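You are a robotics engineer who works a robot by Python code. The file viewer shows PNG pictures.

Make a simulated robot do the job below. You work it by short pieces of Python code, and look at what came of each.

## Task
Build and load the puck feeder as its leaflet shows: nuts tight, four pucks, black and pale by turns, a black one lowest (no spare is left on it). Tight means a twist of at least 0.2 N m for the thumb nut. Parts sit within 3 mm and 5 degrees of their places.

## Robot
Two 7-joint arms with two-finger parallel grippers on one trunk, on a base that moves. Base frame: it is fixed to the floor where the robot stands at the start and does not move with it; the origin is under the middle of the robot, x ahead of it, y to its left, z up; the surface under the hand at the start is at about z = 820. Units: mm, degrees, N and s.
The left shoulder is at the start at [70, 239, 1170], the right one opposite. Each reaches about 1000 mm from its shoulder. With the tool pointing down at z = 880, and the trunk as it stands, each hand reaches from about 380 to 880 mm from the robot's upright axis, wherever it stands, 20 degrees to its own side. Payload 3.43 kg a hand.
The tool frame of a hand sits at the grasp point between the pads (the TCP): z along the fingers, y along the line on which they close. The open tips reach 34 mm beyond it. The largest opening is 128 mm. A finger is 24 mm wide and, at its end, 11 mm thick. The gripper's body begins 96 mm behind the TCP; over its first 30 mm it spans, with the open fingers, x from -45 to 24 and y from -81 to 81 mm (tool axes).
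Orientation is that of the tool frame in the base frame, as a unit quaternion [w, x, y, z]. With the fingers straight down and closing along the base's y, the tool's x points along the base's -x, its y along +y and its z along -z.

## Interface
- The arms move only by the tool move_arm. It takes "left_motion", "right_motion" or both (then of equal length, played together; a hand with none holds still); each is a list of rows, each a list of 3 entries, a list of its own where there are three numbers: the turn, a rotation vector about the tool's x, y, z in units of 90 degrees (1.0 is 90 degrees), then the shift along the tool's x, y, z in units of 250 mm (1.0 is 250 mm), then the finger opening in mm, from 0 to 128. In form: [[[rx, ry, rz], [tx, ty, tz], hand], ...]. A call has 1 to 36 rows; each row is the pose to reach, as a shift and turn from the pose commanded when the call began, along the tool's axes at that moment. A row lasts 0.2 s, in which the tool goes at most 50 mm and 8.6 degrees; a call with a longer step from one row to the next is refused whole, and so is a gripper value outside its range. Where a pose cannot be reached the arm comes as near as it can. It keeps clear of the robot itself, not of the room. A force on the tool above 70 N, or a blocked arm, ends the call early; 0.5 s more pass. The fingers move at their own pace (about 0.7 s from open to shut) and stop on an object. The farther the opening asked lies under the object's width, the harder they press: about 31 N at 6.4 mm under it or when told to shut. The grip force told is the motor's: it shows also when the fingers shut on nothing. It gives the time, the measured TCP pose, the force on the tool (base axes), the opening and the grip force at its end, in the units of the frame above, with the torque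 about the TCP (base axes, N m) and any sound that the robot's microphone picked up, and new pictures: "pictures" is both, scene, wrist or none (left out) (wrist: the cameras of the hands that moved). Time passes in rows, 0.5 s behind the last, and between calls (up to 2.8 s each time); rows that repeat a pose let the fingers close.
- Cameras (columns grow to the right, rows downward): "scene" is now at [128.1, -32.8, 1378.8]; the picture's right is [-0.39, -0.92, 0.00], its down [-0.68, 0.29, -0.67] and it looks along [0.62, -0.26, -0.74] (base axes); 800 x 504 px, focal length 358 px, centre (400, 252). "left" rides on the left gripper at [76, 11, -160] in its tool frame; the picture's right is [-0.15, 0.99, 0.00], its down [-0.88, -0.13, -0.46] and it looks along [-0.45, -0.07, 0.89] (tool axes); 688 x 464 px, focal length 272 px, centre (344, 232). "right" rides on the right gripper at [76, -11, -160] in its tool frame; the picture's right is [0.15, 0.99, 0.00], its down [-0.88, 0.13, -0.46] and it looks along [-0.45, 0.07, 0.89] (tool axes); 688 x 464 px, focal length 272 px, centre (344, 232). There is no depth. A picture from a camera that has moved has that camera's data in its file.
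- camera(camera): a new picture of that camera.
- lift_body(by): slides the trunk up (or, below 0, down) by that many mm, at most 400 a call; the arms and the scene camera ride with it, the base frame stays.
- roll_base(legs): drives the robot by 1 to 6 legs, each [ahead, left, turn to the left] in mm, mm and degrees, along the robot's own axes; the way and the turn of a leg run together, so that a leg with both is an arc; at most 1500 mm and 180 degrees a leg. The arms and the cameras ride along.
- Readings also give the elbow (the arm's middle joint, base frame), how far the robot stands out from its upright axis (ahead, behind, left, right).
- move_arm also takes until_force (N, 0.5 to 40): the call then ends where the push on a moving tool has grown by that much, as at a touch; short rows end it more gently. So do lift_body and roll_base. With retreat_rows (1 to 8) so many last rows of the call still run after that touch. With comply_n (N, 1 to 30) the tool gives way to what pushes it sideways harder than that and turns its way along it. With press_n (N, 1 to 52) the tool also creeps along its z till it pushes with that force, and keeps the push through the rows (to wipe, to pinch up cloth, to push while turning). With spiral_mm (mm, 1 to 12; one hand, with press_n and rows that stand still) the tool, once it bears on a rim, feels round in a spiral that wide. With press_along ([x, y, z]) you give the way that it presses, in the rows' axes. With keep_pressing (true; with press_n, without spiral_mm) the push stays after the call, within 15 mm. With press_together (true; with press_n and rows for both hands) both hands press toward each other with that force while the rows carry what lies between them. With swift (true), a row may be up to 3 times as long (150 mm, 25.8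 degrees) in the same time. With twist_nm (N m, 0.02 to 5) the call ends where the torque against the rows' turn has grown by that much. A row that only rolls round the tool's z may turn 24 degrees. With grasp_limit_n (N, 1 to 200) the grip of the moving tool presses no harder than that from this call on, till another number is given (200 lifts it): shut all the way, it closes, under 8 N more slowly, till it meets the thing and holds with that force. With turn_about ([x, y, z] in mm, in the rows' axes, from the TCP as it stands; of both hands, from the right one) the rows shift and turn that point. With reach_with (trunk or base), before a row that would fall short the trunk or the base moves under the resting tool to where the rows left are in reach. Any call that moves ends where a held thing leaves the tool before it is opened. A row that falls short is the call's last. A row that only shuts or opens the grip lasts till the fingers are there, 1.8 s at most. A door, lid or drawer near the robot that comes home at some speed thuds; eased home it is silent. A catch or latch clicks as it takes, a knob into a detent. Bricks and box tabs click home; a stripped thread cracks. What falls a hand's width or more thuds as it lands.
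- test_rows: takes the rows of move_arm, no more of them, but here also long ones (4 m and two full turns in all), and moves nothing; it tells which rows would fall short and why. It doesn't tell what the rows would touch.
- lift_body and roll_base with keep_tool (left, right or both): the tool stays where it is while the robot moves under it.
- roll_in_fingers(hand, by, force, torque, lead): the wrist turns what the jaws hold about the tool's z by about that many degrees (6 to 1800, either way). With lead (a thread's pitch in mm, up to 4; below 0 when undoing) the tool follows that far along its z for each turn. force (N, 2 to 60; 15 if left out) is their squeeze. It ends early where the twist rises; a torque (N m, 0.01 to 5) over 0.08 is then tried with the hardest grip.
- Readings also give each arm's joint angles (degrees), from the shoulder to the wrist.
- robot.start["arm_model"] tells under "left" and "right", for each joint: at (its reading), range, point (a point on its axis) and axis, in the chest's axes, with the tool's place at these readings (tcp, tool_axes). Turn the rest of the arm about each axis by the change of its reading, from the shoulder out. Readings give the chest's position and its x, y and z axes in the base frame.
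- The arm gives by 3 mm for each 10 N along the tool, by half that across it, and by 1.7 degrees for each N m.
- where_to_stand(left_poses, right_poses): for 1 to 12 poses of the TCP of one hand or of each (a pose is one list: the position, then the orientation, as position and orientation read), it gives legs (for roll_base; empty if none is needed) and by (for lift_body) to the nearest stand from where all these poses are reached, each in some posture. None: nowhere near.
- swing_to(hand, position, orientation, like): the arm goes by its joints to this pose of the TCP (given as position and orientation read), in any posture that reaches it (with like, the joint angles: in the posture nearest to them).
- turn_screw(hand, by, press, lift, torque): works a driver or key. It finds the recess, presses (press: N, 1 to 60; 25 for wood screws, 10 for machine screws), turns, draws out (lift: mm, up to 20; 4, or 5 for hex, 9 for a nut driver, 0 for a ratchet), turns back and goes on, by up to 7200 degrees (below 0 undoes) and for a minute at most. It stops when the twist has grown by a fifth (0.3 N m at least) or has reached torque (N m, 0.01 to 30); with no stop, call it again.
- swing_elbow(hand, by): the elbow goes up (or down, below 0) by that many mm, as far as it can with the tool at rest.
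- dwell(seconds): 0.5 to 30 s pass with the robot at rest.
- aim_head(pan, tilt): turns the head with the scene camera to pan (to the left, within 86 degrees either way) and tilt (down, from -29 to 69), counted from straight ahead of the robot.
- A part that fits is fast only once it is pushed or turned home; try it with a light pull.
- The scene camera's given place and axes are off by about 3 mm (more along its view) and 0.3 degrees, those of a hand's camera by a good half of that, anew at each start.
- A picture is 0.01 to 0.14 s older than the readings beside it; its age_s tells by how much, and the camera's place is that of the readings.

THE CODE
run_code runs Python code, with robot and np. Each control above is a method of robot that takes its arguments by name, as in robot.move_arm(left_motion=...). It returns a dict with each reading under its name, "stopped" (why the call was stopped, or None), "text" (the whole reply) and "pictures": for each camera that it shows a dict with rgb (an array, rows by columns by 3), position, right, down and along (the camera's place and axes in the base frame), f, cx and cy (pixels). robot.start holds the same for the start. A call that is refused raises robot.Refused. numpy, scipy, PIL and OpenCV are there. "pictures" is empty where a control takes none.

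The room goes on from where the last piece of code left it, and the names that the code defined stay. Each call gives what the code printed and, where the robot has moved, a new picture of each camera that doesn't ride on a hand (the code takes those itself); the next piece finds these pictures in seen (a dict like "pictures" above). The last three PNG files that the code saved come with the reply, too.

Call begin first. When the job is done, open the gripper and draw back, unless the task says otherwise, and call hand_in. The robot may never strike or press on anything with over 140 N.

Request:
begin()

```text
The code runs in /workdir/runs/start0.
time: 0.0
left_position: [640.6, 30.2, 1118.1]
left_orientation: [-0.001, -0.001, 1.0, 0.0]
left_force: [0.3, 0.4, 0.2]
left_moment: [0.03, -0.05, -0.05]
left_width: 128.3
left_gripper_force: 0.1
left_joint angles: [99.9, 14.4, -75.9, 79.9, -83.2, 107.8, -112.3]
left_elbow: [483.5, 315.1, 1250.3]
right_position: [466.1, -381.7, 1160.3]
right_orientation: [-0.001, 0.001, 1.0, 0.001]
right_force: [0.3, -0.1, 0.5]
right_moment: [0.03, -0.05, -0.01]
right_width: 128.2
right_gripper_force: 0.0
right_joint angles: [-14.2, 132.0, 23.7, 114.6, 129.0, -77.7, 34.5]
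right_elbow: [170.5, -551.5, 1448.9]
trunk travel left (down, up): [-650.0, 290.0]
robot x, y, heading: [0.9, 1.6, -0.0]
stands out: [692.0, 299.0, 392.0, 639.0]
chest position: [4.7, -1.6, 1169.8]
chest axes: [[1.0, 0.0, -0.0038], [0.0, 1.0, 0.0013], [0.0038, -0.0013, 1.0]]
head pan, tilt: [-23.1, 47.6]
at 0 s; pictures: scene
```

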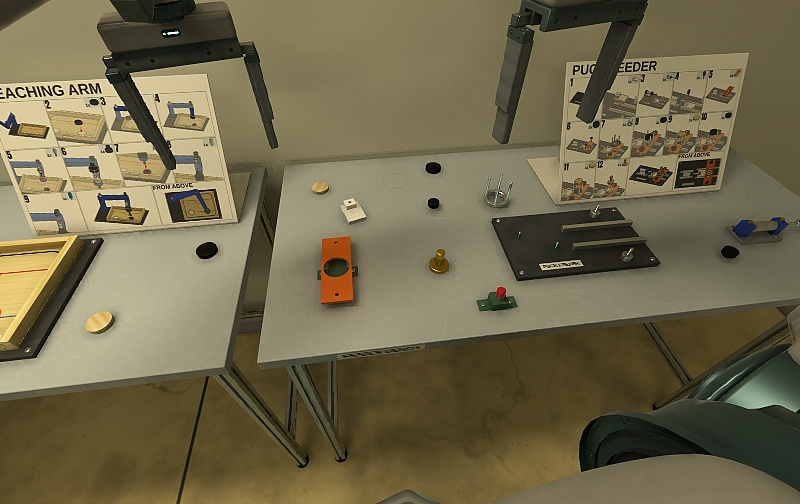

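```python
from PIL import Image
import json
print(robot.start.keys())
print(robot.start['arm_model'])
for c in ['left','right']:
    r=robot.camera(camera=c)
    p=r['pictures'][c]
    Image.fromarray(p['rgb']).save(f'{c}.png')
    print({k:v for k,v in p.items() if k!='rgb'})
p=robot.start['pictures']['scene']
print({k:v for k,v in p.items() if k!='rgb'})
Image.fromarray(p['rgb']).resize((1600,1008),Image.LANCZOS).save('scene2.png')
```

```text
dict_keys(['stopped', 'text', 'time', 'left_position', 'left_orientation', 'left_force', 'left_moment', 'left_width', 'left_gripper_force', 'left_joint angles', 'left_elbow', 'right_position', 'right_orientation', 'right_force', 'right_moment', 'right_width', 'right_gripper_force', 'right_joint angles', 'right_elbow', 'trunk travel left (down, up)', 'robot x, y, heading', 'stands out', 'chest position', 'chest axes', 'head pan, tilt', 'pictures', 'arm_model'])
{'left': {'at': [99.92, 14.36, -75.91, 79.86, -83.21, 107.75, -112.26], 'range': [[-66.0, 170.0], [-23.0, 147.0], [-147.0, 147.0], [2.0, 144.0], [-164.0, 164.0], [-115.0, 115.0], [-172.0, 172.0]], 'point': [[65.5, 164.8, 0.4], [65.5, 241.0, 0.3], [188.1, 272.9, 22.2], [480.4, 316.6, 82.5], [548.6, 235.1, 119.6], [630.7, 33.5, 190.3], [631.0, 33.4, 135.3]], 'axis': [[0.0, -1.0, 0.0013], [-0.1761, 0.0013, 0.9844], [-0.9536, -0.2482, -0.1703], [0.2302, -0.237, -0.9438], [-0.3587, 0.8809, -0.3087], [0.9255, 0.3788, 0.0054], [-0.0066, 0.0017, 1.0]], 'slides': [False, False, False, False, False, False, False], 'tcp': [632.2, 33.1, -45.7], 'tool_axes': [[-1.0, 0.0, -0.0066], [0.0001, 1.0, -0.0017], [0.0066, -0.0017, -1.0]]}, 'right': {'at': [-14.22, 131.99, 23.72, 114.61, 129.03, -77.69, 34.53], 'range': [[-66.0, 170.0], [-23.0, 147.0], [-147.0, 147.0], [2.0, 144.0], [-164.0, 164.0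], [-115.0, 115.0], [-172.0, 172.0]], 'point': [[65.5, -161.8, 0.8], [65.5, -237.9, 0.9], [86.3, -333.3, 84.5], [166.2, -547.2, 281.6], [270.9, -505.9, 279.4], [455.4, -379.1, 231.6], [455.7, -379.2, 176.6]], 'axis': [[0.0, -1.0, 0.0013], [-0.9703, 0.0003, 0.242], [0.1619, -0.7424, 0.6501], [-0.2257, 0.6135, 0.7568], [0.8059, 0.554, -0.2087], [0.5672, -0.8235, 0.0045], [0.0064, -0.0011, -1.0]], 'slides': [False, False, False, False, False, False, False], 'tcp': [456.9, -379.4, -4.4], 'tool_axes': [[-1.0, -0.0006, -0.0064], [-0.0006, 1.0, -0.0011], [0.0064, -0.0011, -1.0]]}}
{'position': array([ 564.4,   42. , 1278.3]), 'right': array([0.1477, 0.989 , 0.0015]), 'down': array([ 0.8797, -0.1322,  0.4568]), 'along': array([ 0.4519, -0.0662, -0.8896]), 'f': 272.1, 'cx': 344.0, 'cy': 232.0, 'age_s': 0.018}
{'position': array([ 389.5, -393.8, 1320.5]), 'right': array([-0.1487,  0.9888,  0.0021]), 'down': array([0.881 , 0.1315, 0.4543]), 'along': array([ 0.4489,  0.0694, -0.8908]), 'f': 272.1, 'cx': 344.0, 'cy': 232.0, 'age_s': 0.023}
{'position': array([ 128.1,  -32.8, 1378.8]), 'right': array([-3.917e-01, -9.201e-01,  3.000e-04]), 'down': array([-0.6821,  0.2902, -0.6712]), 'along': array([ 0.6175, -0.2631, -0.7413]), 'f': 358.0, 'cx': 400.0, 'cy': 252.0, 'age_s': 0.046}
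at 0 s; pictures: left.png, right.png, scene2.png
```

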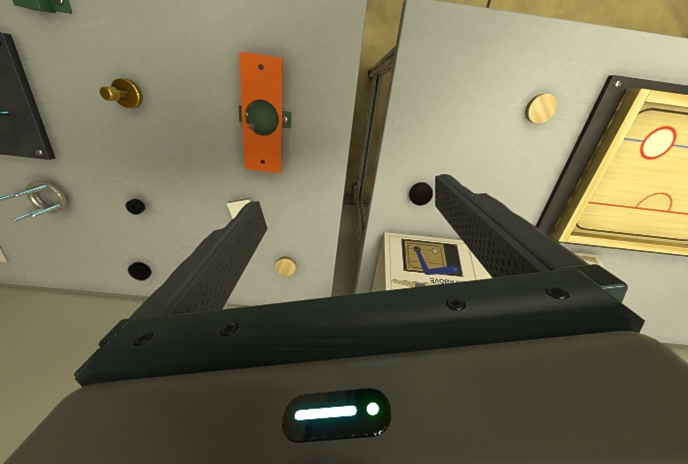

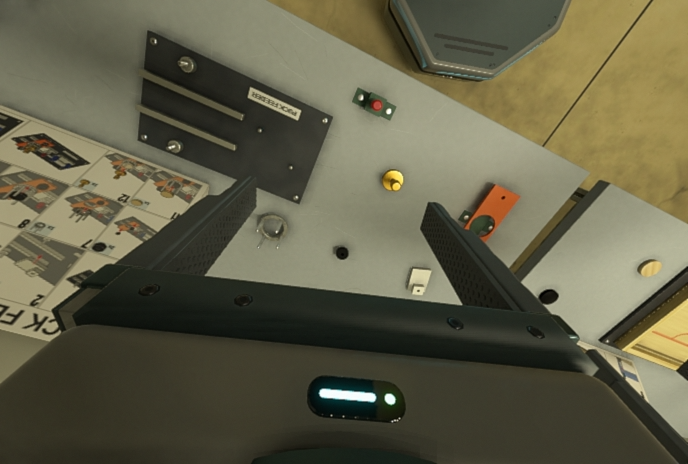

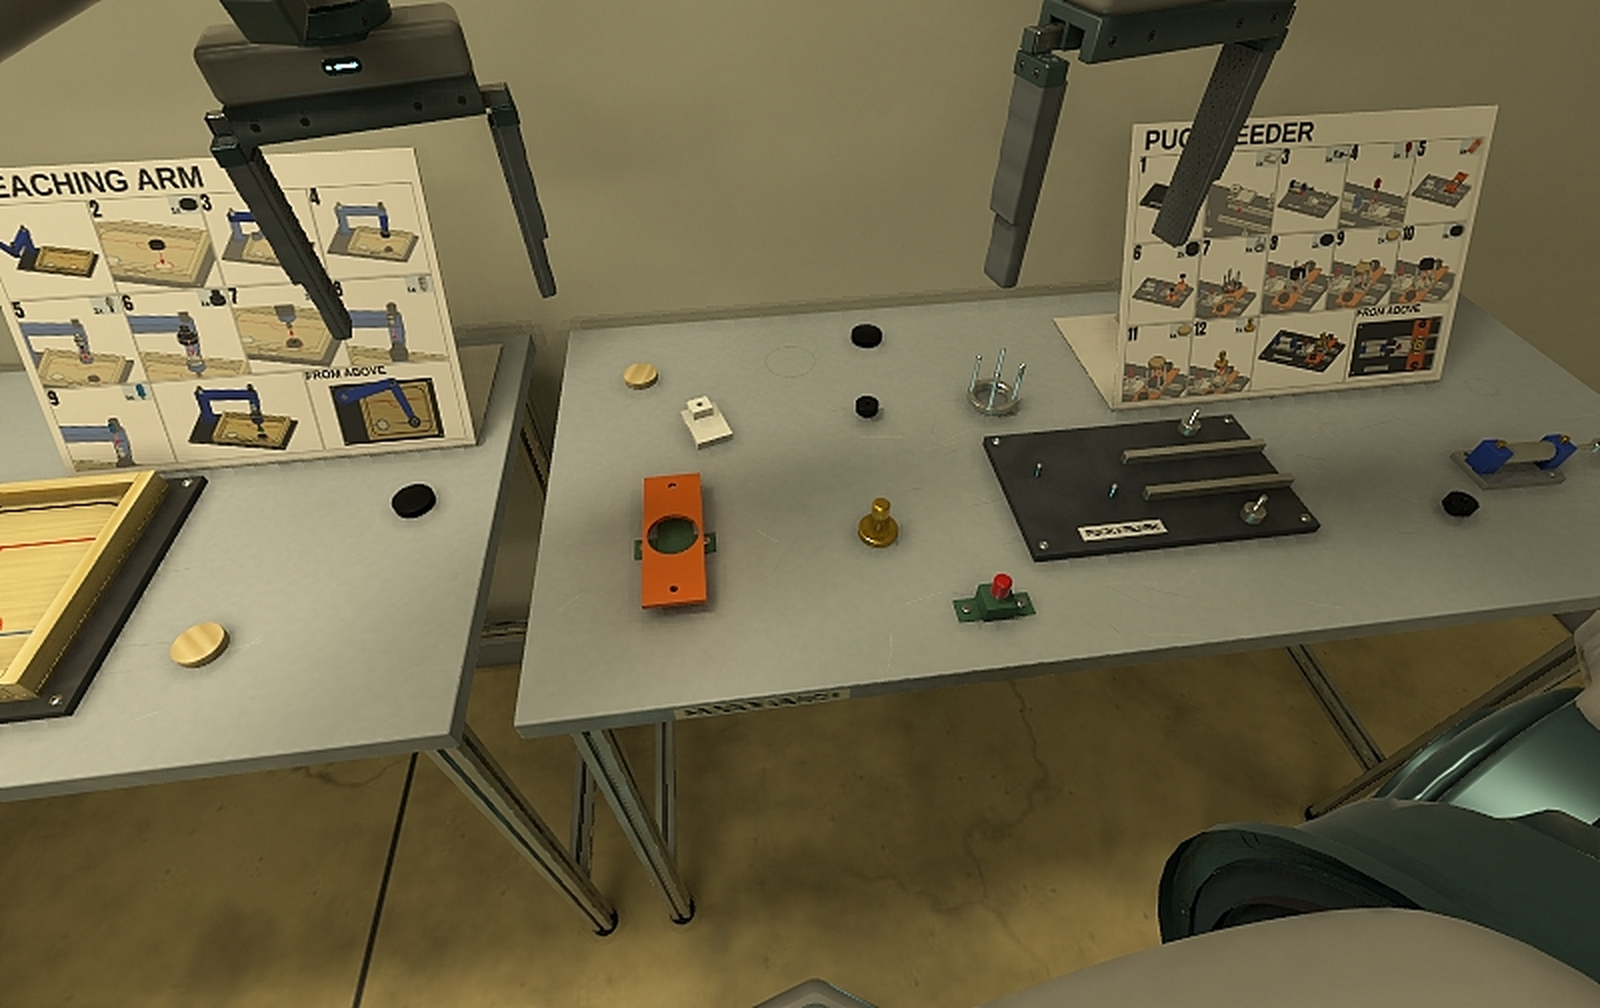

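```python
from scipy.spatial.transform import Rotation as Rot
import cv2
np.set_printoptions(precision=2,suppress=True,linewidth=160)
def ray(p,u,v):
    d=np.array(p['along'])+np.array(p['right'])*(u-p['cx'])/p['f']+np.array(p['down'])*(v-p['cy'])/p['f']
    return np.array(p['position'],float),d/np.linalg.norm(d)
def onz(p,u,v,z=820):
    o,d=ray(p,u,v); return o+d*(z-o[2])/d[2]
def proj(p,X):
    d=np.array(X,float)-p['position']
    return np.array([p['cx']+p['f']*(d@p['right'])/(d@p['along']),p['cy']+p['f']*(d@p['down'])/(d@p['along'])])
def tri(obs):
    A=np.zeros((3,3));b=np.zeros(3)
    for p,u,v in obs:
        o,d=ray(p,u,v);M=np.eye(3)-np.outer(d,d);A+=M;b+=M@o
    X=np.linalg.solve(A,b)
    return X,[np.round(proj(p,X)-[u,v],1) for p,u,v in obs]
def crop(p,box,s,name,rot=0):
    im=Image.fromarray(p['rgb']).crop(box)
    im=im.resize((int(im.width*s),int(im.height*s)),Image.BICUBIC)
    if rot: im=im.rotate(rot,expand=True)
    im.save(name)
s0=robot.start['pictures']['scene']
for n,(u,v) in dict(tl=(285,160),bl=(258,362),br=(790,300),plate1=(492,219),plate2=(518,280),plate3=(659,264),plate4=(617,208),leafL=(557,203),leafR=(720,190),cyl=(757,232),nut2=(730,253),nut1=(433,204),puckb=(433,168),puckp=(320,188),slider=(354,212),bridge=(337,270),weight=(439,265),pin=(497,302),cage=(497,198),pb2=(206,251),pp2=(100,322)).items():
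    print(n,onz(s0,u,v))
r=robot.aim_head(pan=-55,tilt=42)
s1=r['pictures']['scene']
crop(s1,(0,0,800,504),2,'a.png')
```

```text
tl [1030.39  -74.17  820.  ]
bl [460.25  79.84 820.  ]
br [ 194.9  -857.61  820.  ]
plate1 [ 604.94 -465.71  820.  ]
plate2 [ 434.39 -415.57  820.  ]
plate3 [ 355.88 -705.36  820.  ]
plate4 [ 521.69 -759.47  820.  ]
leafL [ 592.04 -640.68  820.  ]
leafR [  472.89 -1048.63   820.  ]
cyl [ 338.59 -983.46  820.  ]
nut2 [ 319.56 -868.05  820.  ]
nut1 [ 705.41 -364.7   820.  ]
puckb [ 837.81 -431.    820.  ]
puckp [ 871.79 -131.16  820.  ]
slider [ 752.06 -181.48  820.  ]
bridge [598.25 -95.23 820.  ]
weight [ 529.56 -290.29  820.  ]
pin [ 406.58 -348.6   820.  ]
cage [ 664.44 -518.43  820.  ]
pb2 [756.47 144.52 820.  ]
pp2 [648.21 328.73 820.  ]
at 1 s; pictures: scene, a.png
```

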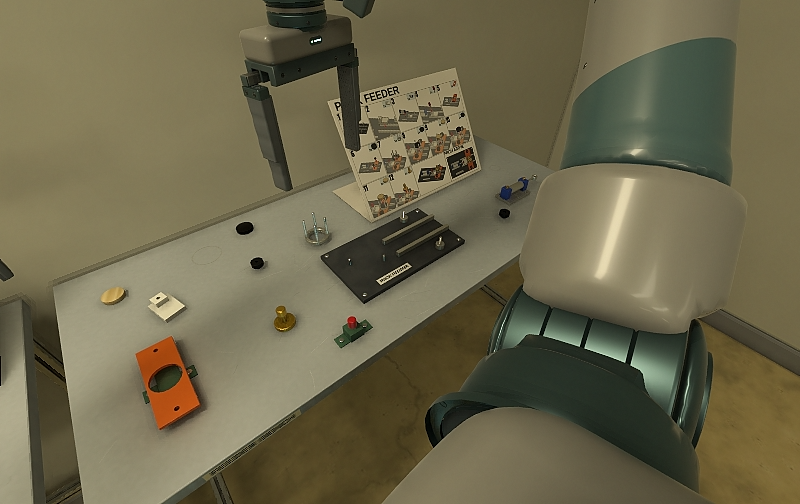

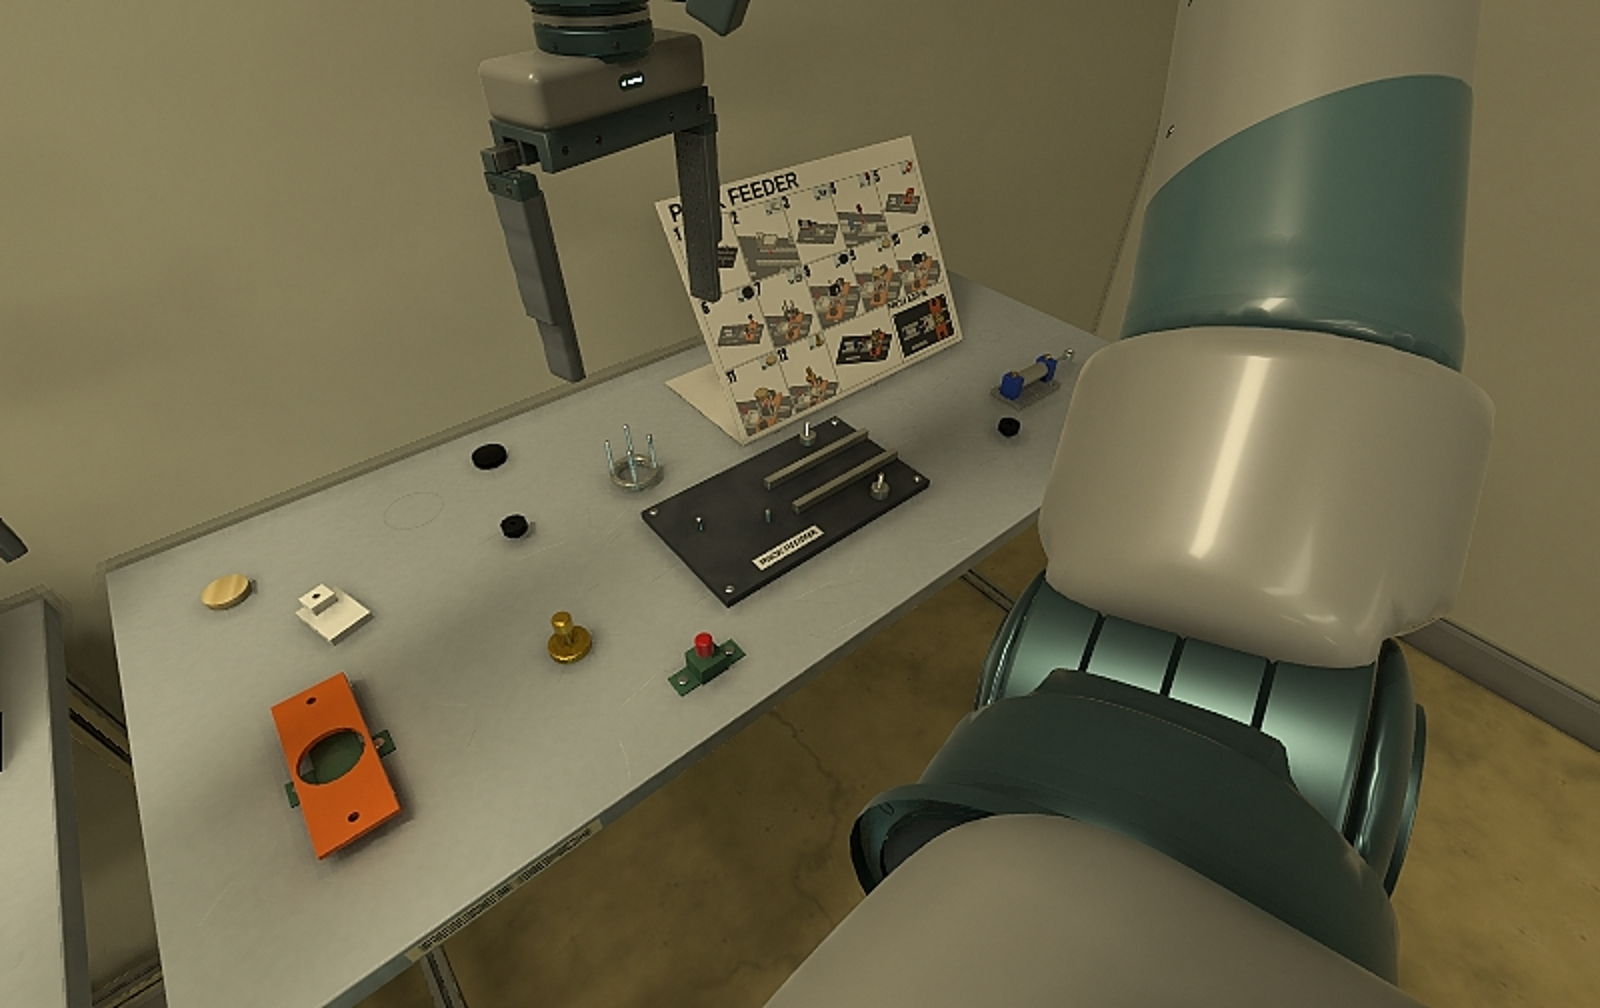

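```python
r=robot.aim_head(pan=-86,tilt=45); s2=r['pictures']['scene']; crop(s2,(0,0,800,504),1,'a.png')
r=robot.aim_head(pan=25,tilt=42); s3=r['pictures']['scene']; crop(s3,(0,0,800,504),2,'b.png')
r=robot.aim_head(pan=80,tilt=35); s4=r['pictures']['scene']; crop(s4,(0,0,800,504),1,'c.png')
r=robot.aim_head(pan=-20,tilt=69)
```

```text
at 9 s; pictures: scene, a.png, b.png, c.png
```

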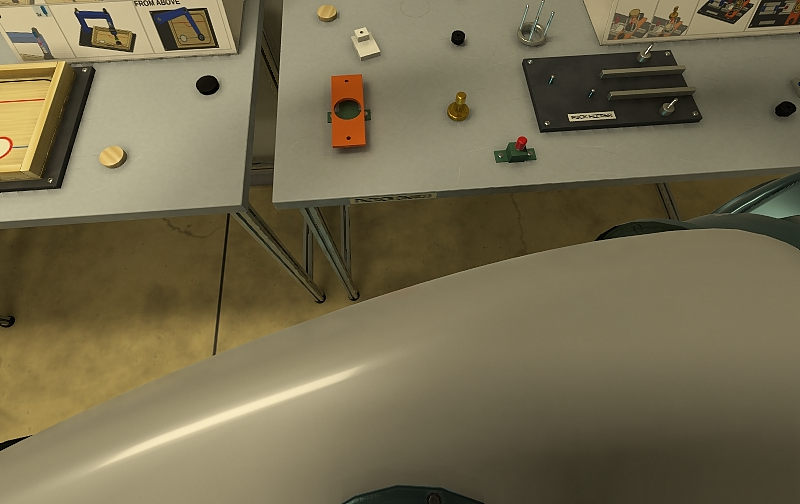

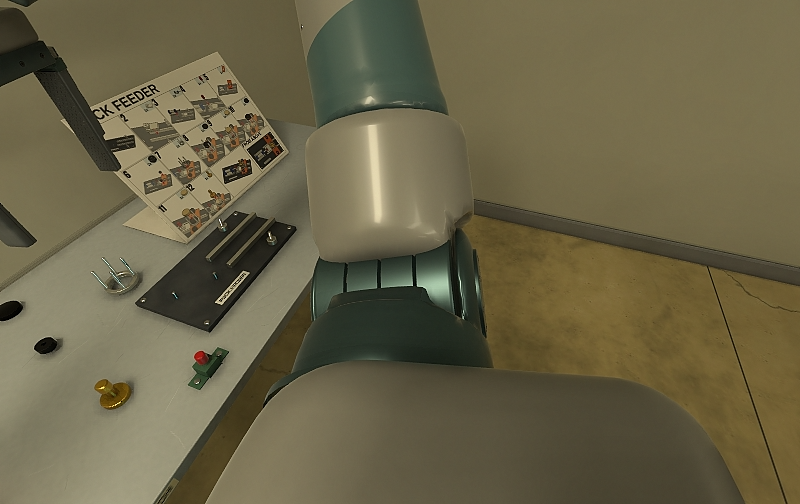

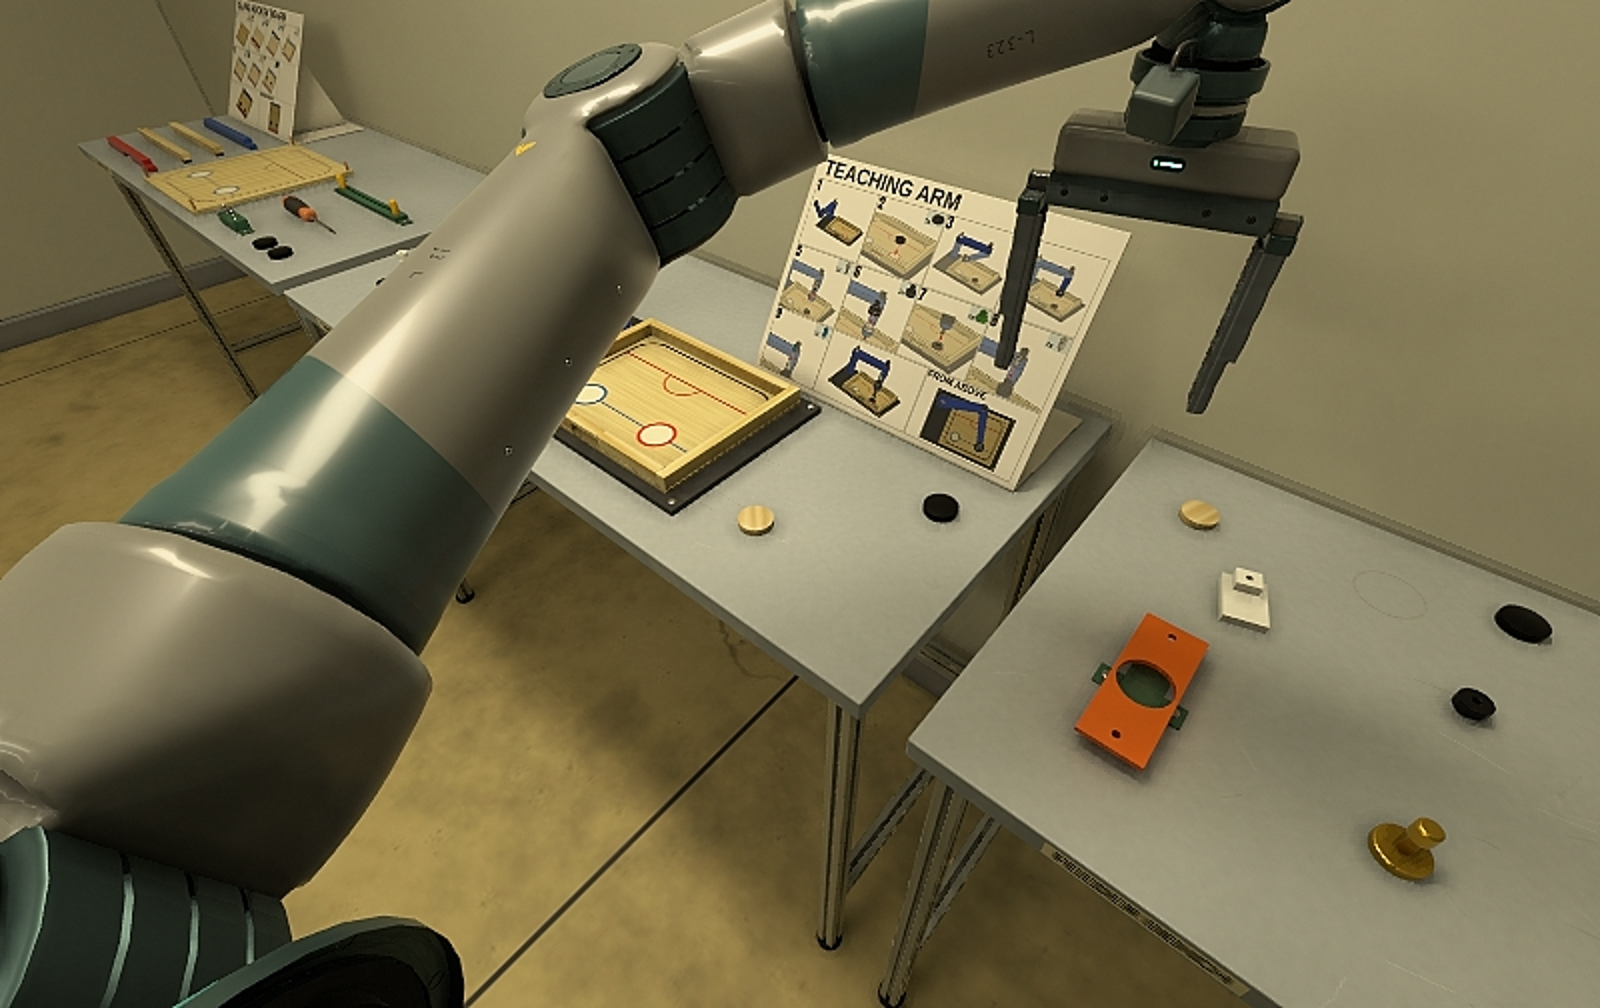

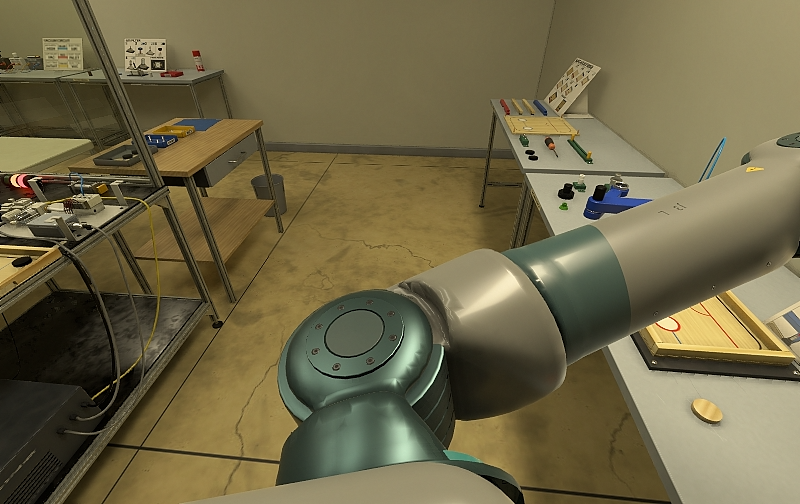

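```python
print(onz(s2,600,243,0),onz(s2,780,282,0),onz(s2,480,214,0))
a=onz(s0,258,362);b=onz(s0,790,300);print(np.degrees(np.arctan2(*(a-b)[[1,0]]))-90)
a=onz(s0,518,277,830);b=onz(s0,659,262,830);print(np.degrees(np.arctan2(*(a-b)[[1,0]]))-90)
TH=-15.8
def Rz(d): return Rot.from_euler('z',d,degrees=True).as_matrix()
RT=Rz(TH)
def T(X): return RT.T@np.array(X,float)   # base -> table frame
def B(X): return RT@np.array(X,float)     # table -> base
print(T(onz(s2,600,243,0)),T(onz(s2,780,282,0)),T(onz(s2,480,214,0)))
ST={'r':robot.start}
def upd(r):
    if 'left_position' in r: ST['r']=r
    return r
def q2R(q): return Rot.from_quat([q[1],q[2],q[3],q[0]]).as_matrix()
def R2q(R):
    q=Rot.from_matrix(R).as_quat(); return [float(q[3]),float(q[0]),float(q[1]),float(q[2])]
def pose(h):
    r=ST['r']; return np.array(r[h+'_position'],float),q2R(r[h+'_orientation'])
upd(r)
print(r['text'])
for n,(u,v) in dict(tl=(285,160),bl=(258,362),br=(790,300),plate1=(492,219),plate2=(518,280),plate3=(659,264),plate4=(617,208),leafL=(557,203),leafR=(720,190),cyl=(757,232),nut2=(730,253),nut1=(433,204),puckb=(433,168),puckp=(320,188),slider=(354,212),bridge=(337,270),weight=(439,265),pin=(497,302),cage=(497,198),pb2=(206,251),pp2=(100,322)).items():
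    print(n,T(onz(s0,u,v)))
```

```text
[ -959.94 -1619.33     0.  ] [-1779.39 -1394.38     0.  ] [ -308.66 -1827.84     0.  ]
-15.804535111954692
-15.581050383802065
[ -482.76 -1819.52     0.  ] [-1332.5  -1826.19     0.  ] [  200.69 -1842.82     0.  ]
time: 8.8
left_position: [640.9, 30.1, 1118.2]
left_orientation: [-0.001, -0.001, 1.0, 0.001]
left_force: [-0.3, 0.6, 0.7]
left_moment: [0.01, 0.01, 0.0]
left_width: 128.3
left_gripper_force: 0.1
left_joint angles: [99.9, 14.3, -75.9, 79.7, -83.2, 107.8, -112.3]
left_elbow: [485.7, 313.0, 1253.8]
right_position: [466.2, -381.9, 1159.9]
right_orientation: [-0.001, 0.001, 1.0, 0.001]
right_force: [-0.3, 0.4, 0.3]
right_moment: [0.0, 0.0, -0.01]
right_width: 128.2
right_gripper_force: 0.1
right_joint angles: [-14.3, 132.0, 23.7, 114.6, 129.1, -77.7, 34.5]
right_elbow: [172.3, -549.2, 1448.8]
trunk travel left (down, up): [-650.0, 290.0]
robot x, y, heading: [0.9, 1.6, -0.0]
stands out: [693.0, 299.0, 392.0, 640.0]
chest position: [4.7, -1.6, 1169.8]
chest axes: [[1.0, 0.0, -0.0038], [0.0, 1.0, 0.0013], [0.0038, -0.0013, 1.0]]
head pan, tilt: [-20.1, 68.7]
tl [1011.65  209.19  820.  ]
bl [421.12 202.14 820.  ]
br [ 421.04 -772.14  820.  ]
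plate1 [ 708.89 -283.4   820.  ]
plate2 [ 531.13 -281.6   820.  ]
plate3 [ 534.49 -581.81  820.  ]
plate4 [ 708.77 -588.73  820.  ]
leafL [ 744.12 -455.27  820.  ]
leafR [ 740.54 -880.25  820.  ]
cyl [ 593.58 -854.11  820.  ]
nut2 [ 543.83 -748.25  820.  ]
nut1 [ 778.05 -158.85  820.  ]
puckb [ 923.51 -186.6   820.  ]
puckp [874.56 111.17 820.  ]
slider [773.06  30.14 820.  ]
bridge [601.57  71.26 820.  ]
weight [ 588.59 -135.13  820.  ]
pin [ 486.13 -224.73  820.  ]
cage [ 780.5  -317.93  820.  ]
pb2 [688.54 345.03 820.  ]
pp2 [534.22 492.81 820.  ]
at 9 s; pictures: none, as the robot has not moved
```

```python
r=upd(robot.roll_base(legs=[[0,0,-15.8],[0,-450,0]]))
print(r['text'])
r=upd(robot.aim_head(pan=-15,tilt=42))
s5=r['pictures']['scene']; crop(s5,(0,0,800,504),2,'a.png')
```

```text
time: 13.0
left_position: [499.7, -578.8, 1118.4]
left_orientation: [-0.001, 0.141, 0.99, 0.002]
left_force: [1.1, -0.3, 0.8]
left_moment: [0.02, -0.02, -0.01]
left_width: 128.3
left_gripper_force: 0.1
left_joint angles: [100.0, 14.2, -76.0, 79.7, -83.2, 107.8, -112.3]
left_elbow: [430.0, -260.7, 1251.5]
right_position: [216.0, -924.6, 1158.8]
right_orientation: [-0.001, 0.141, 0.99, 0.002]
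right_force: [0.6, -0.4, -0.1]
right_moment: [0.0, 0.04, 0.03]
right_width: 128.2
right_gripper_force: 0.0
right_joint angles: [-14.3, 131.9, 23.7, 114.5, 129.1, -77.7, 34.5]
right_elbow: [-114.7, -1004.0, 1448.5]
trunk travel left (down, up): [-650.0, 290.0]
robot x, y, heading: [-122.3, -424.5, -16.0]
stands out: [693.0, 299.0, 390.0, 641.0]
chest position: [-119.1, -432.1, 1169.2]
chest axes: [[0.9602, -0.2792, -0.0038], [0.2792, 0.9602, 0.0021], [0.0031, -0.0031, 1.0]]
head pan, tilt: [-20.1, 68.7]
at 14 s; pictures: scene, a.png
```

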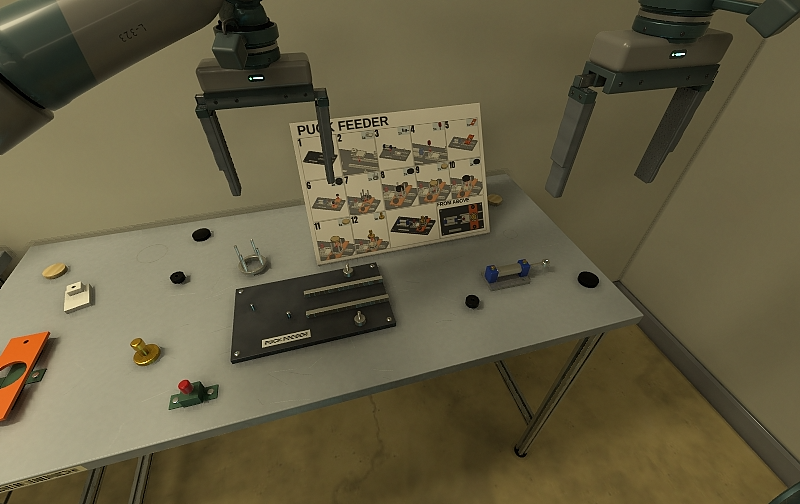

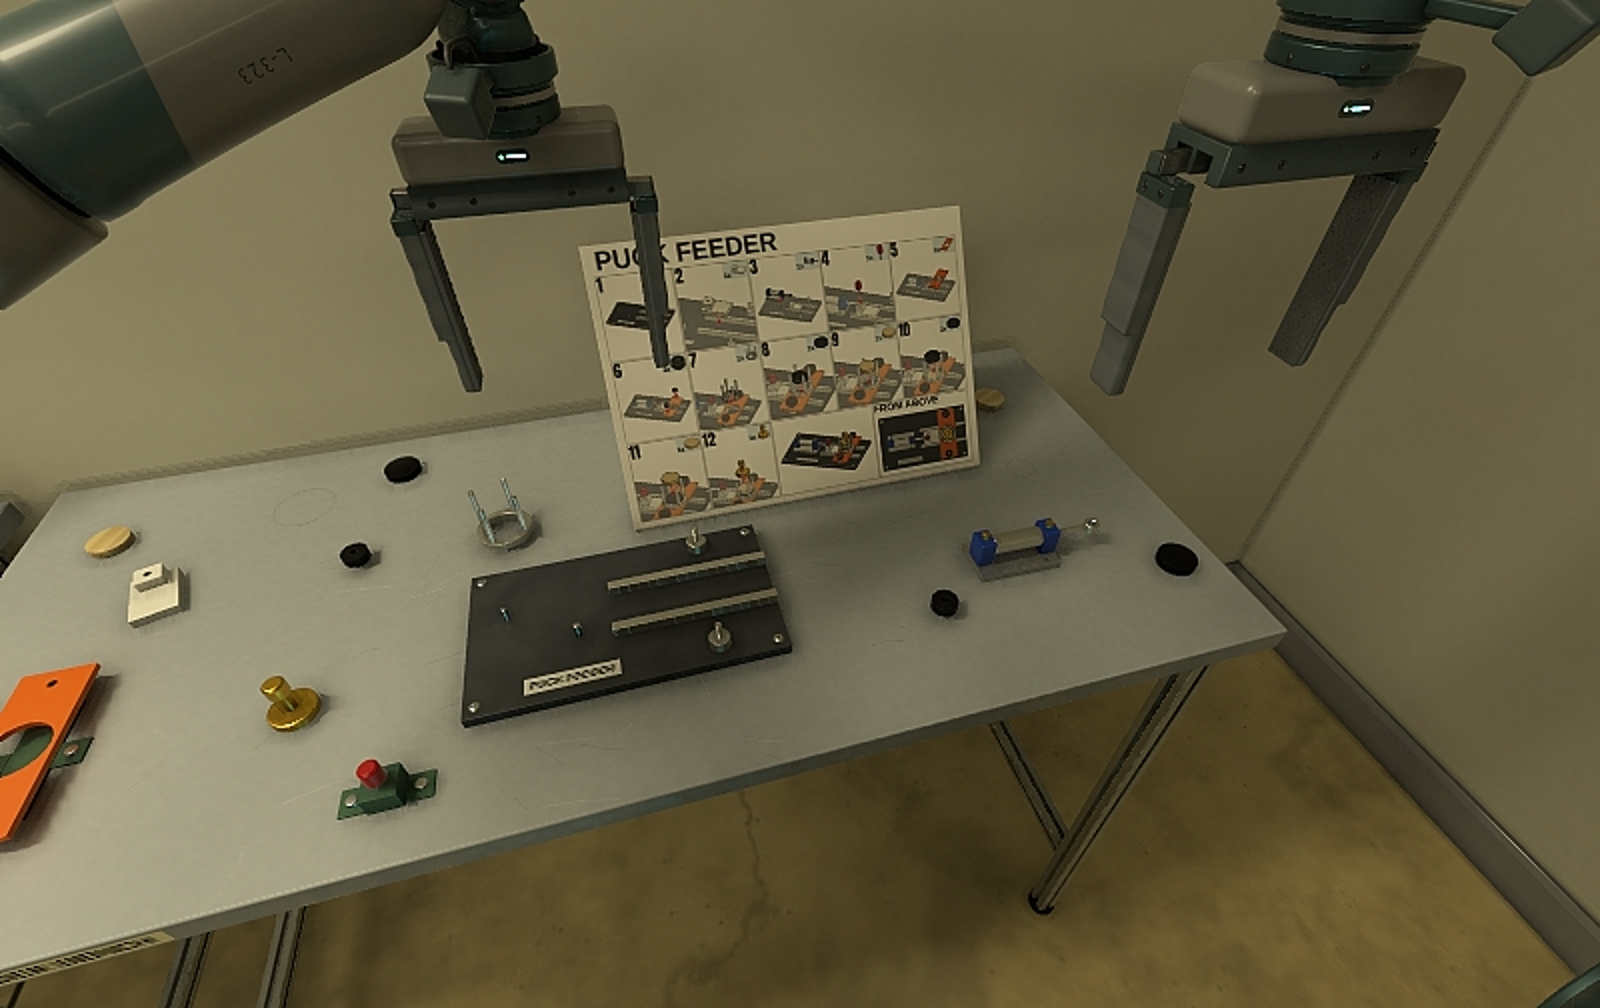

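```python
for n,(a,b) in dict(TL=((566,62),(290,123)),TR=((749,53),(480,103.5)),BL=((557.5,203.5),(318,264.5)),BR=((720.5,189.5),(490,232.5))).items():
    X,e=tri([(s0,*a),(s5,*b)]);print(n,T(X),e)
for n,(u,v) in dict(pb=(588,279),pp=(495,200),cyl=(508,278),nut2=(472,302),corner=(642,316),corner2=(507,174)).items(): print(n,T(onz(s5,u,v,826)))
def tpose(h):
    p,R=pose(h); return T(p),RT.T@R
RD=np.array([[-1,0,0],[0,1,0],[0,0,-1.]])
def Ry(d): return Rot.from_euler('y',d,degrees=True).as_matrix()
def Rx(d): return Rot.from_euler('x',d,degrees=True).as_matrix()
def ori(yaw=0,pitch=0,roll=0):
    # table frame. pitch>0: fingers swing ahead (away from the camera's side)
    return Rz(yaw)@Ry(-pitch)@Rx(roll)@RD
CMD={}
GR={'left':128.,'right':128.}
def cmdpose(h):
    if h in CMD: return CMD[h]
    return tpose(h)
def mkrows(h,P,R,g=None,step=40,astep=7,hold=0,start=None):
    p0,R0=start if start is not None else cmdpose(h)
    if R is None: R=R0
    if g is None: g=GR[h]
    d=R0.T@(np.array(P,float)-p0); rv=Rot.from_matrix(R0.T@R).as_rotvec(degrees=True)
    n=int(max(1,np.ceil(np.linalg.norm(d)/step),np.ceil(np.linalg.norm(rv)/astep)))
    rows=[[(rv*k/n/90).tolist(),(d*k/n/250).tolist(),float(g)] for k in range(1,n+1)]
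    return rows+[rows[-1]]*hold
def show(h,r=None):
    r=r or ST['r']; p,R=tpose(h)
    yaw=np.degrees(np.arctan2(-R[0,1],R[1,1]))
    print(h,'t',r['time'],'p',p,'yaw %.1f'%yaw,'z',np.round(R[:,2],3).tolist(),'F',T(r[h+'_force']),'M',T(r[h+'_moment']),'w',r[h+'_width'],'gf',r[h+'_gripper_force'],'stop:',r['stopped'])
def extra(r):
    keys=('time','left_','right_','trunk','robot x','stands','chest','head')
    t=[l for l in r['text'].split('\n') if not l.startswith(keys)]
    if t: print('   >>',' | '.join(t))
def go(h,P,R=None,g=None,step=40,astep=7,hold=0,quiet=False,**kw):
    p0,R0=cmdpose(h)
    if R is None: R=R0
    if g is not None: GR[h]=g
    P=np.array(P,float)
    rows=mkrows(h,P,R,None,step,astep,hold)
    if len(rows)>36:
        Rm=R0@Rot.from_rotvec(Rot.from_matrix(R0.T@R).as_rotvec()/2).as_matrix()
        r=go(h,(p0+P)/2,Rm,None,step,astep,0,True,**kw)
        if r['stopped']: 
            show(h); return r
        return go(h,P,R,None,step,astep,hold,quiet,**kw)
    r=upd(robot.move_arm(**{h+'_motion':rows},**kw))
    if r['stopped'] or 'press_n' in kw or 'comply_n' in kw: CMD.pop(h,None)
    else: CMD[h]=(P,R)
    if not quiet: show(h)
    extra(r)
    return r
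def test(h,P,R):
    rows=mkrows(h,P,R,None,60,15)
    r=robot.test_rows(**{h+'_motion':rows}); print(r['text'])
def cam(c,name=None,s=2,rot=180):
    p=robot.camera(camera=c)['pictures'][c]
    if name: crop(p,(0,0,p['rgb'].shape[1],p['rgb'].shape[0]),s,name,rot if c!='scene' else 0)
    return p
show('left');show('right')
test('right',[640,-700,1080],ori(0,45))
```

```text
TL [ 883.37 -444.37 1089.46] [array([ 0. , -0.3]), array([0. , 0.2])]
TR [ 878.81 -863.09 1090.17] [array([ 0., -0.]), array([-0.,  0.])]
BL [ 728.85 -445.59  832.35] [array([-0., -0.]), array([-0.,  0.])]
BR [ 727.67 -861.52  833.71] [array([-0. , -0.1]), array([0. , 0.1])]
pb [ 535.92 -999.58  826.  ]
pp [ 862.57 -943.83  826.  ]
cyl [ 584.49 -835.45  826.  ]
nut2 [ 543.68 -733.42  826.  ]
corner [  423.04 -1037.48   826.  ]
corner2 [  980.79 -1043.22   826.  ]
left t 14.3 p [ 638.09 -419.72 1118.5 ] yaw -0.4 z [-0.002, 0.002, -1.0] F [ 0.36 -0.52  0.4 ] M [-0.04 -0.02  0.04] w 128.3 gf 0.1 stop: None
right t 14.3 p [ 462.02 -830.27 1160.9 ] yaw -0.4 z [-0.002, 0.002, -1.0] F [0.37 0.52 1.2 ] M [-0.02  0.01 -0.03] w 128.2 gf 0.0 stop: None
every row is in reach
at 14 s; pictures: scene
```

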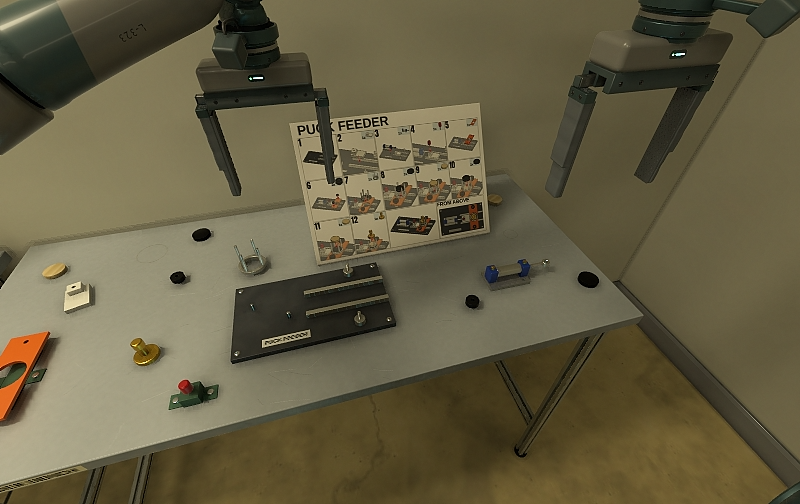

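```python
go('left',[560,-150,1130],ori(0))
CAMOFF={'right':np.array([76,-11,-160.]),'left':np.array([76,11,-160.])}
LN=np.array([-0.859,0,0.512]); L0=np.array([728,0,833.]); LU=np.array([0.512,0,0.859])
def leafpose(h,l,up,gap=40,pitch=45,yaw=0):
    R=ori(yaw,pitch)
    tip=L0+LU*up+LN*gap+np.array([0,l,0])
    return tip-R[:,2]*34,R
P,R=leafpose('right',-650,260,70,45); print(P)
go('right',[560,-700,1140],ori(0,30))
go('right',P,R)
p=cam('right','a.png')
```

```text
left t 17.1 p [ 560.82 -149.24 1129.6 ] yaw 0.1 z [0.0, -0.002, -1.0] F [-0.51 -0.04 -0.2 ] M [ 0.01  0.01 -0.01] w 128.3 gf 0.0 stop: None
   >> left joints allow a turn about the tool's z of: [50.0, -310.0]
[ 776.95 -650.   1116.22]
right t 18.6 p [ 558.86 -701.64 1143.6 ] yaw -0.3 z [0.5, -0.004, -0.866] F [ 0.27 -0.23  0.4 ] M [-0.03 -0.01  0.01] w 128.2 gf 0.1 stop: None
   >> right joints allow a turn about the tool's z of: [100.0, -240.0]
right t 21.2 p [ 776.28 -650.62 1114.2 ] yaw -0.2 z [0.706, -0.005, -0.708] F [-0.78  0.19  0.  ] M [-0.02 -0.03 -0.03] w 128.2 gf 0.1 stop: None
   >> right joints allow a turn about the tool's z of: [100.0, -240.0]
at 21 s; pictures: scene, a.png
```

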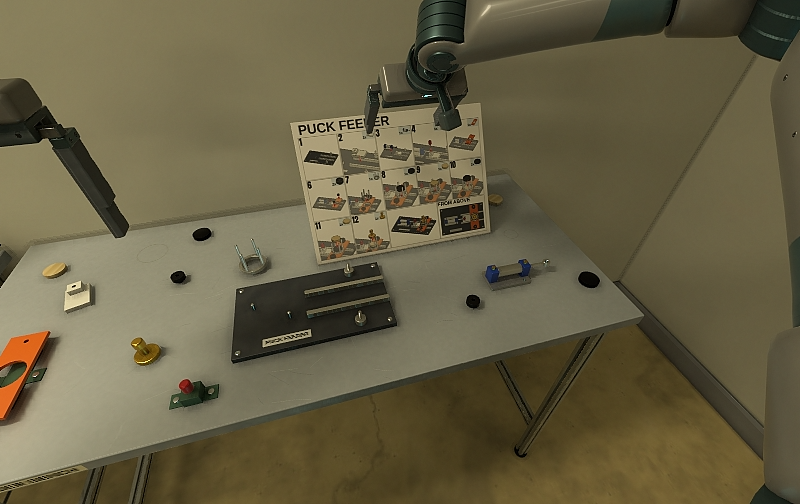

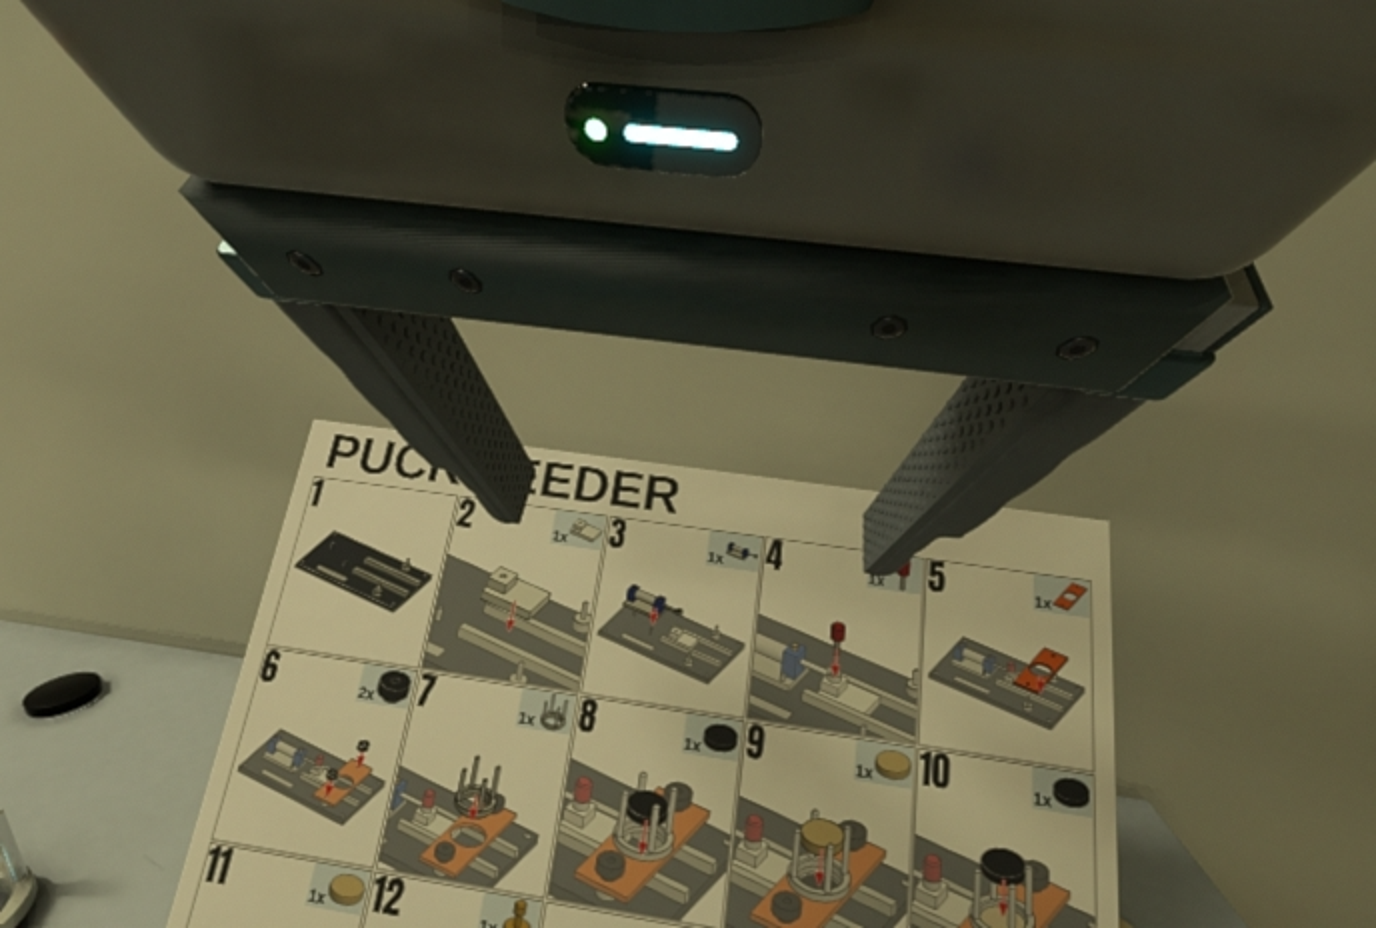

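```python
def rect(p,O,U,V,w,h,s,interp=cv2.INTER_CUBIC):
    # O,U,V in table frame; output px (i,j) -> O+U*i/s+V*j/s
    i,j=np.meshgrid(np.arange(int(w*s)),np.arange(int(h*s)))
    X=B(O)+i[...,None]/s*B(U)+j[...,None]/s*B(V)-p['position']
    z=X@p['along']
    return cv2.remap(p['rgb'],(p['cx']-0.5+p['f']*(X@p['right'])/z).astype('f4'),(p['cy']-0.5+p['f']*(X@p['down'])/z).astype('f4'),interp)
def leafimg(p,l0,up0,w,h,s,name,gain=1.4):
    im=rect(p,L0+LU*up0+[0,l0,0],np.array([0,-1.,0]),-LU,w,h,s)
    Image.fromarray(np.clip(im*gain,0,255).astype('u1')).save(name)
LP=[]
P,R=leafpose('right',-610,275,25,50); go('right',P,R,hold=1); LP.append(cam('right')); leafimg(LP[-1],-490,290,220,190,6,'a.png')
P,R=leafpose('right',-770,275,25,50); go('right',P,R,hold=1); LP.append(cam('right')); leafimg(LP[-1],-650,290,220,190,6,'b.png')
```

```text
right t 22.8 p [ 797.45 -632.15 1109.1 ] yaw 0.4 z [0.737, 0.007, -0.676] F [-0.59  0.25 -0.8 ] M [-0.01 -0.   -0.02] w 128.2 gf 0.0 stop: None
   >> right hand out of reach, approached as far as the arm can: row 2 (row 2: joint 1, 2 at its end (1 is at the shoulder); short by 32.0 mm and 2.0 degrees) | right joints allow a turn about the tool's z of: [100.0, -240.0]
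right t 24.4 p [ 797.27 -790.17 1110.  ] yaw 0.5 z [0.738, 0.009, -0.675] F [-0.33  0.43 -0.4 ] M [0.01 0.02 0.  ] w 128.2 gf 0.0 stop: None
   >> right joints allow a turn about the tool's z of: [110.0, -240.0]
at 24 s; pictures: scene, a.png, b.png
```

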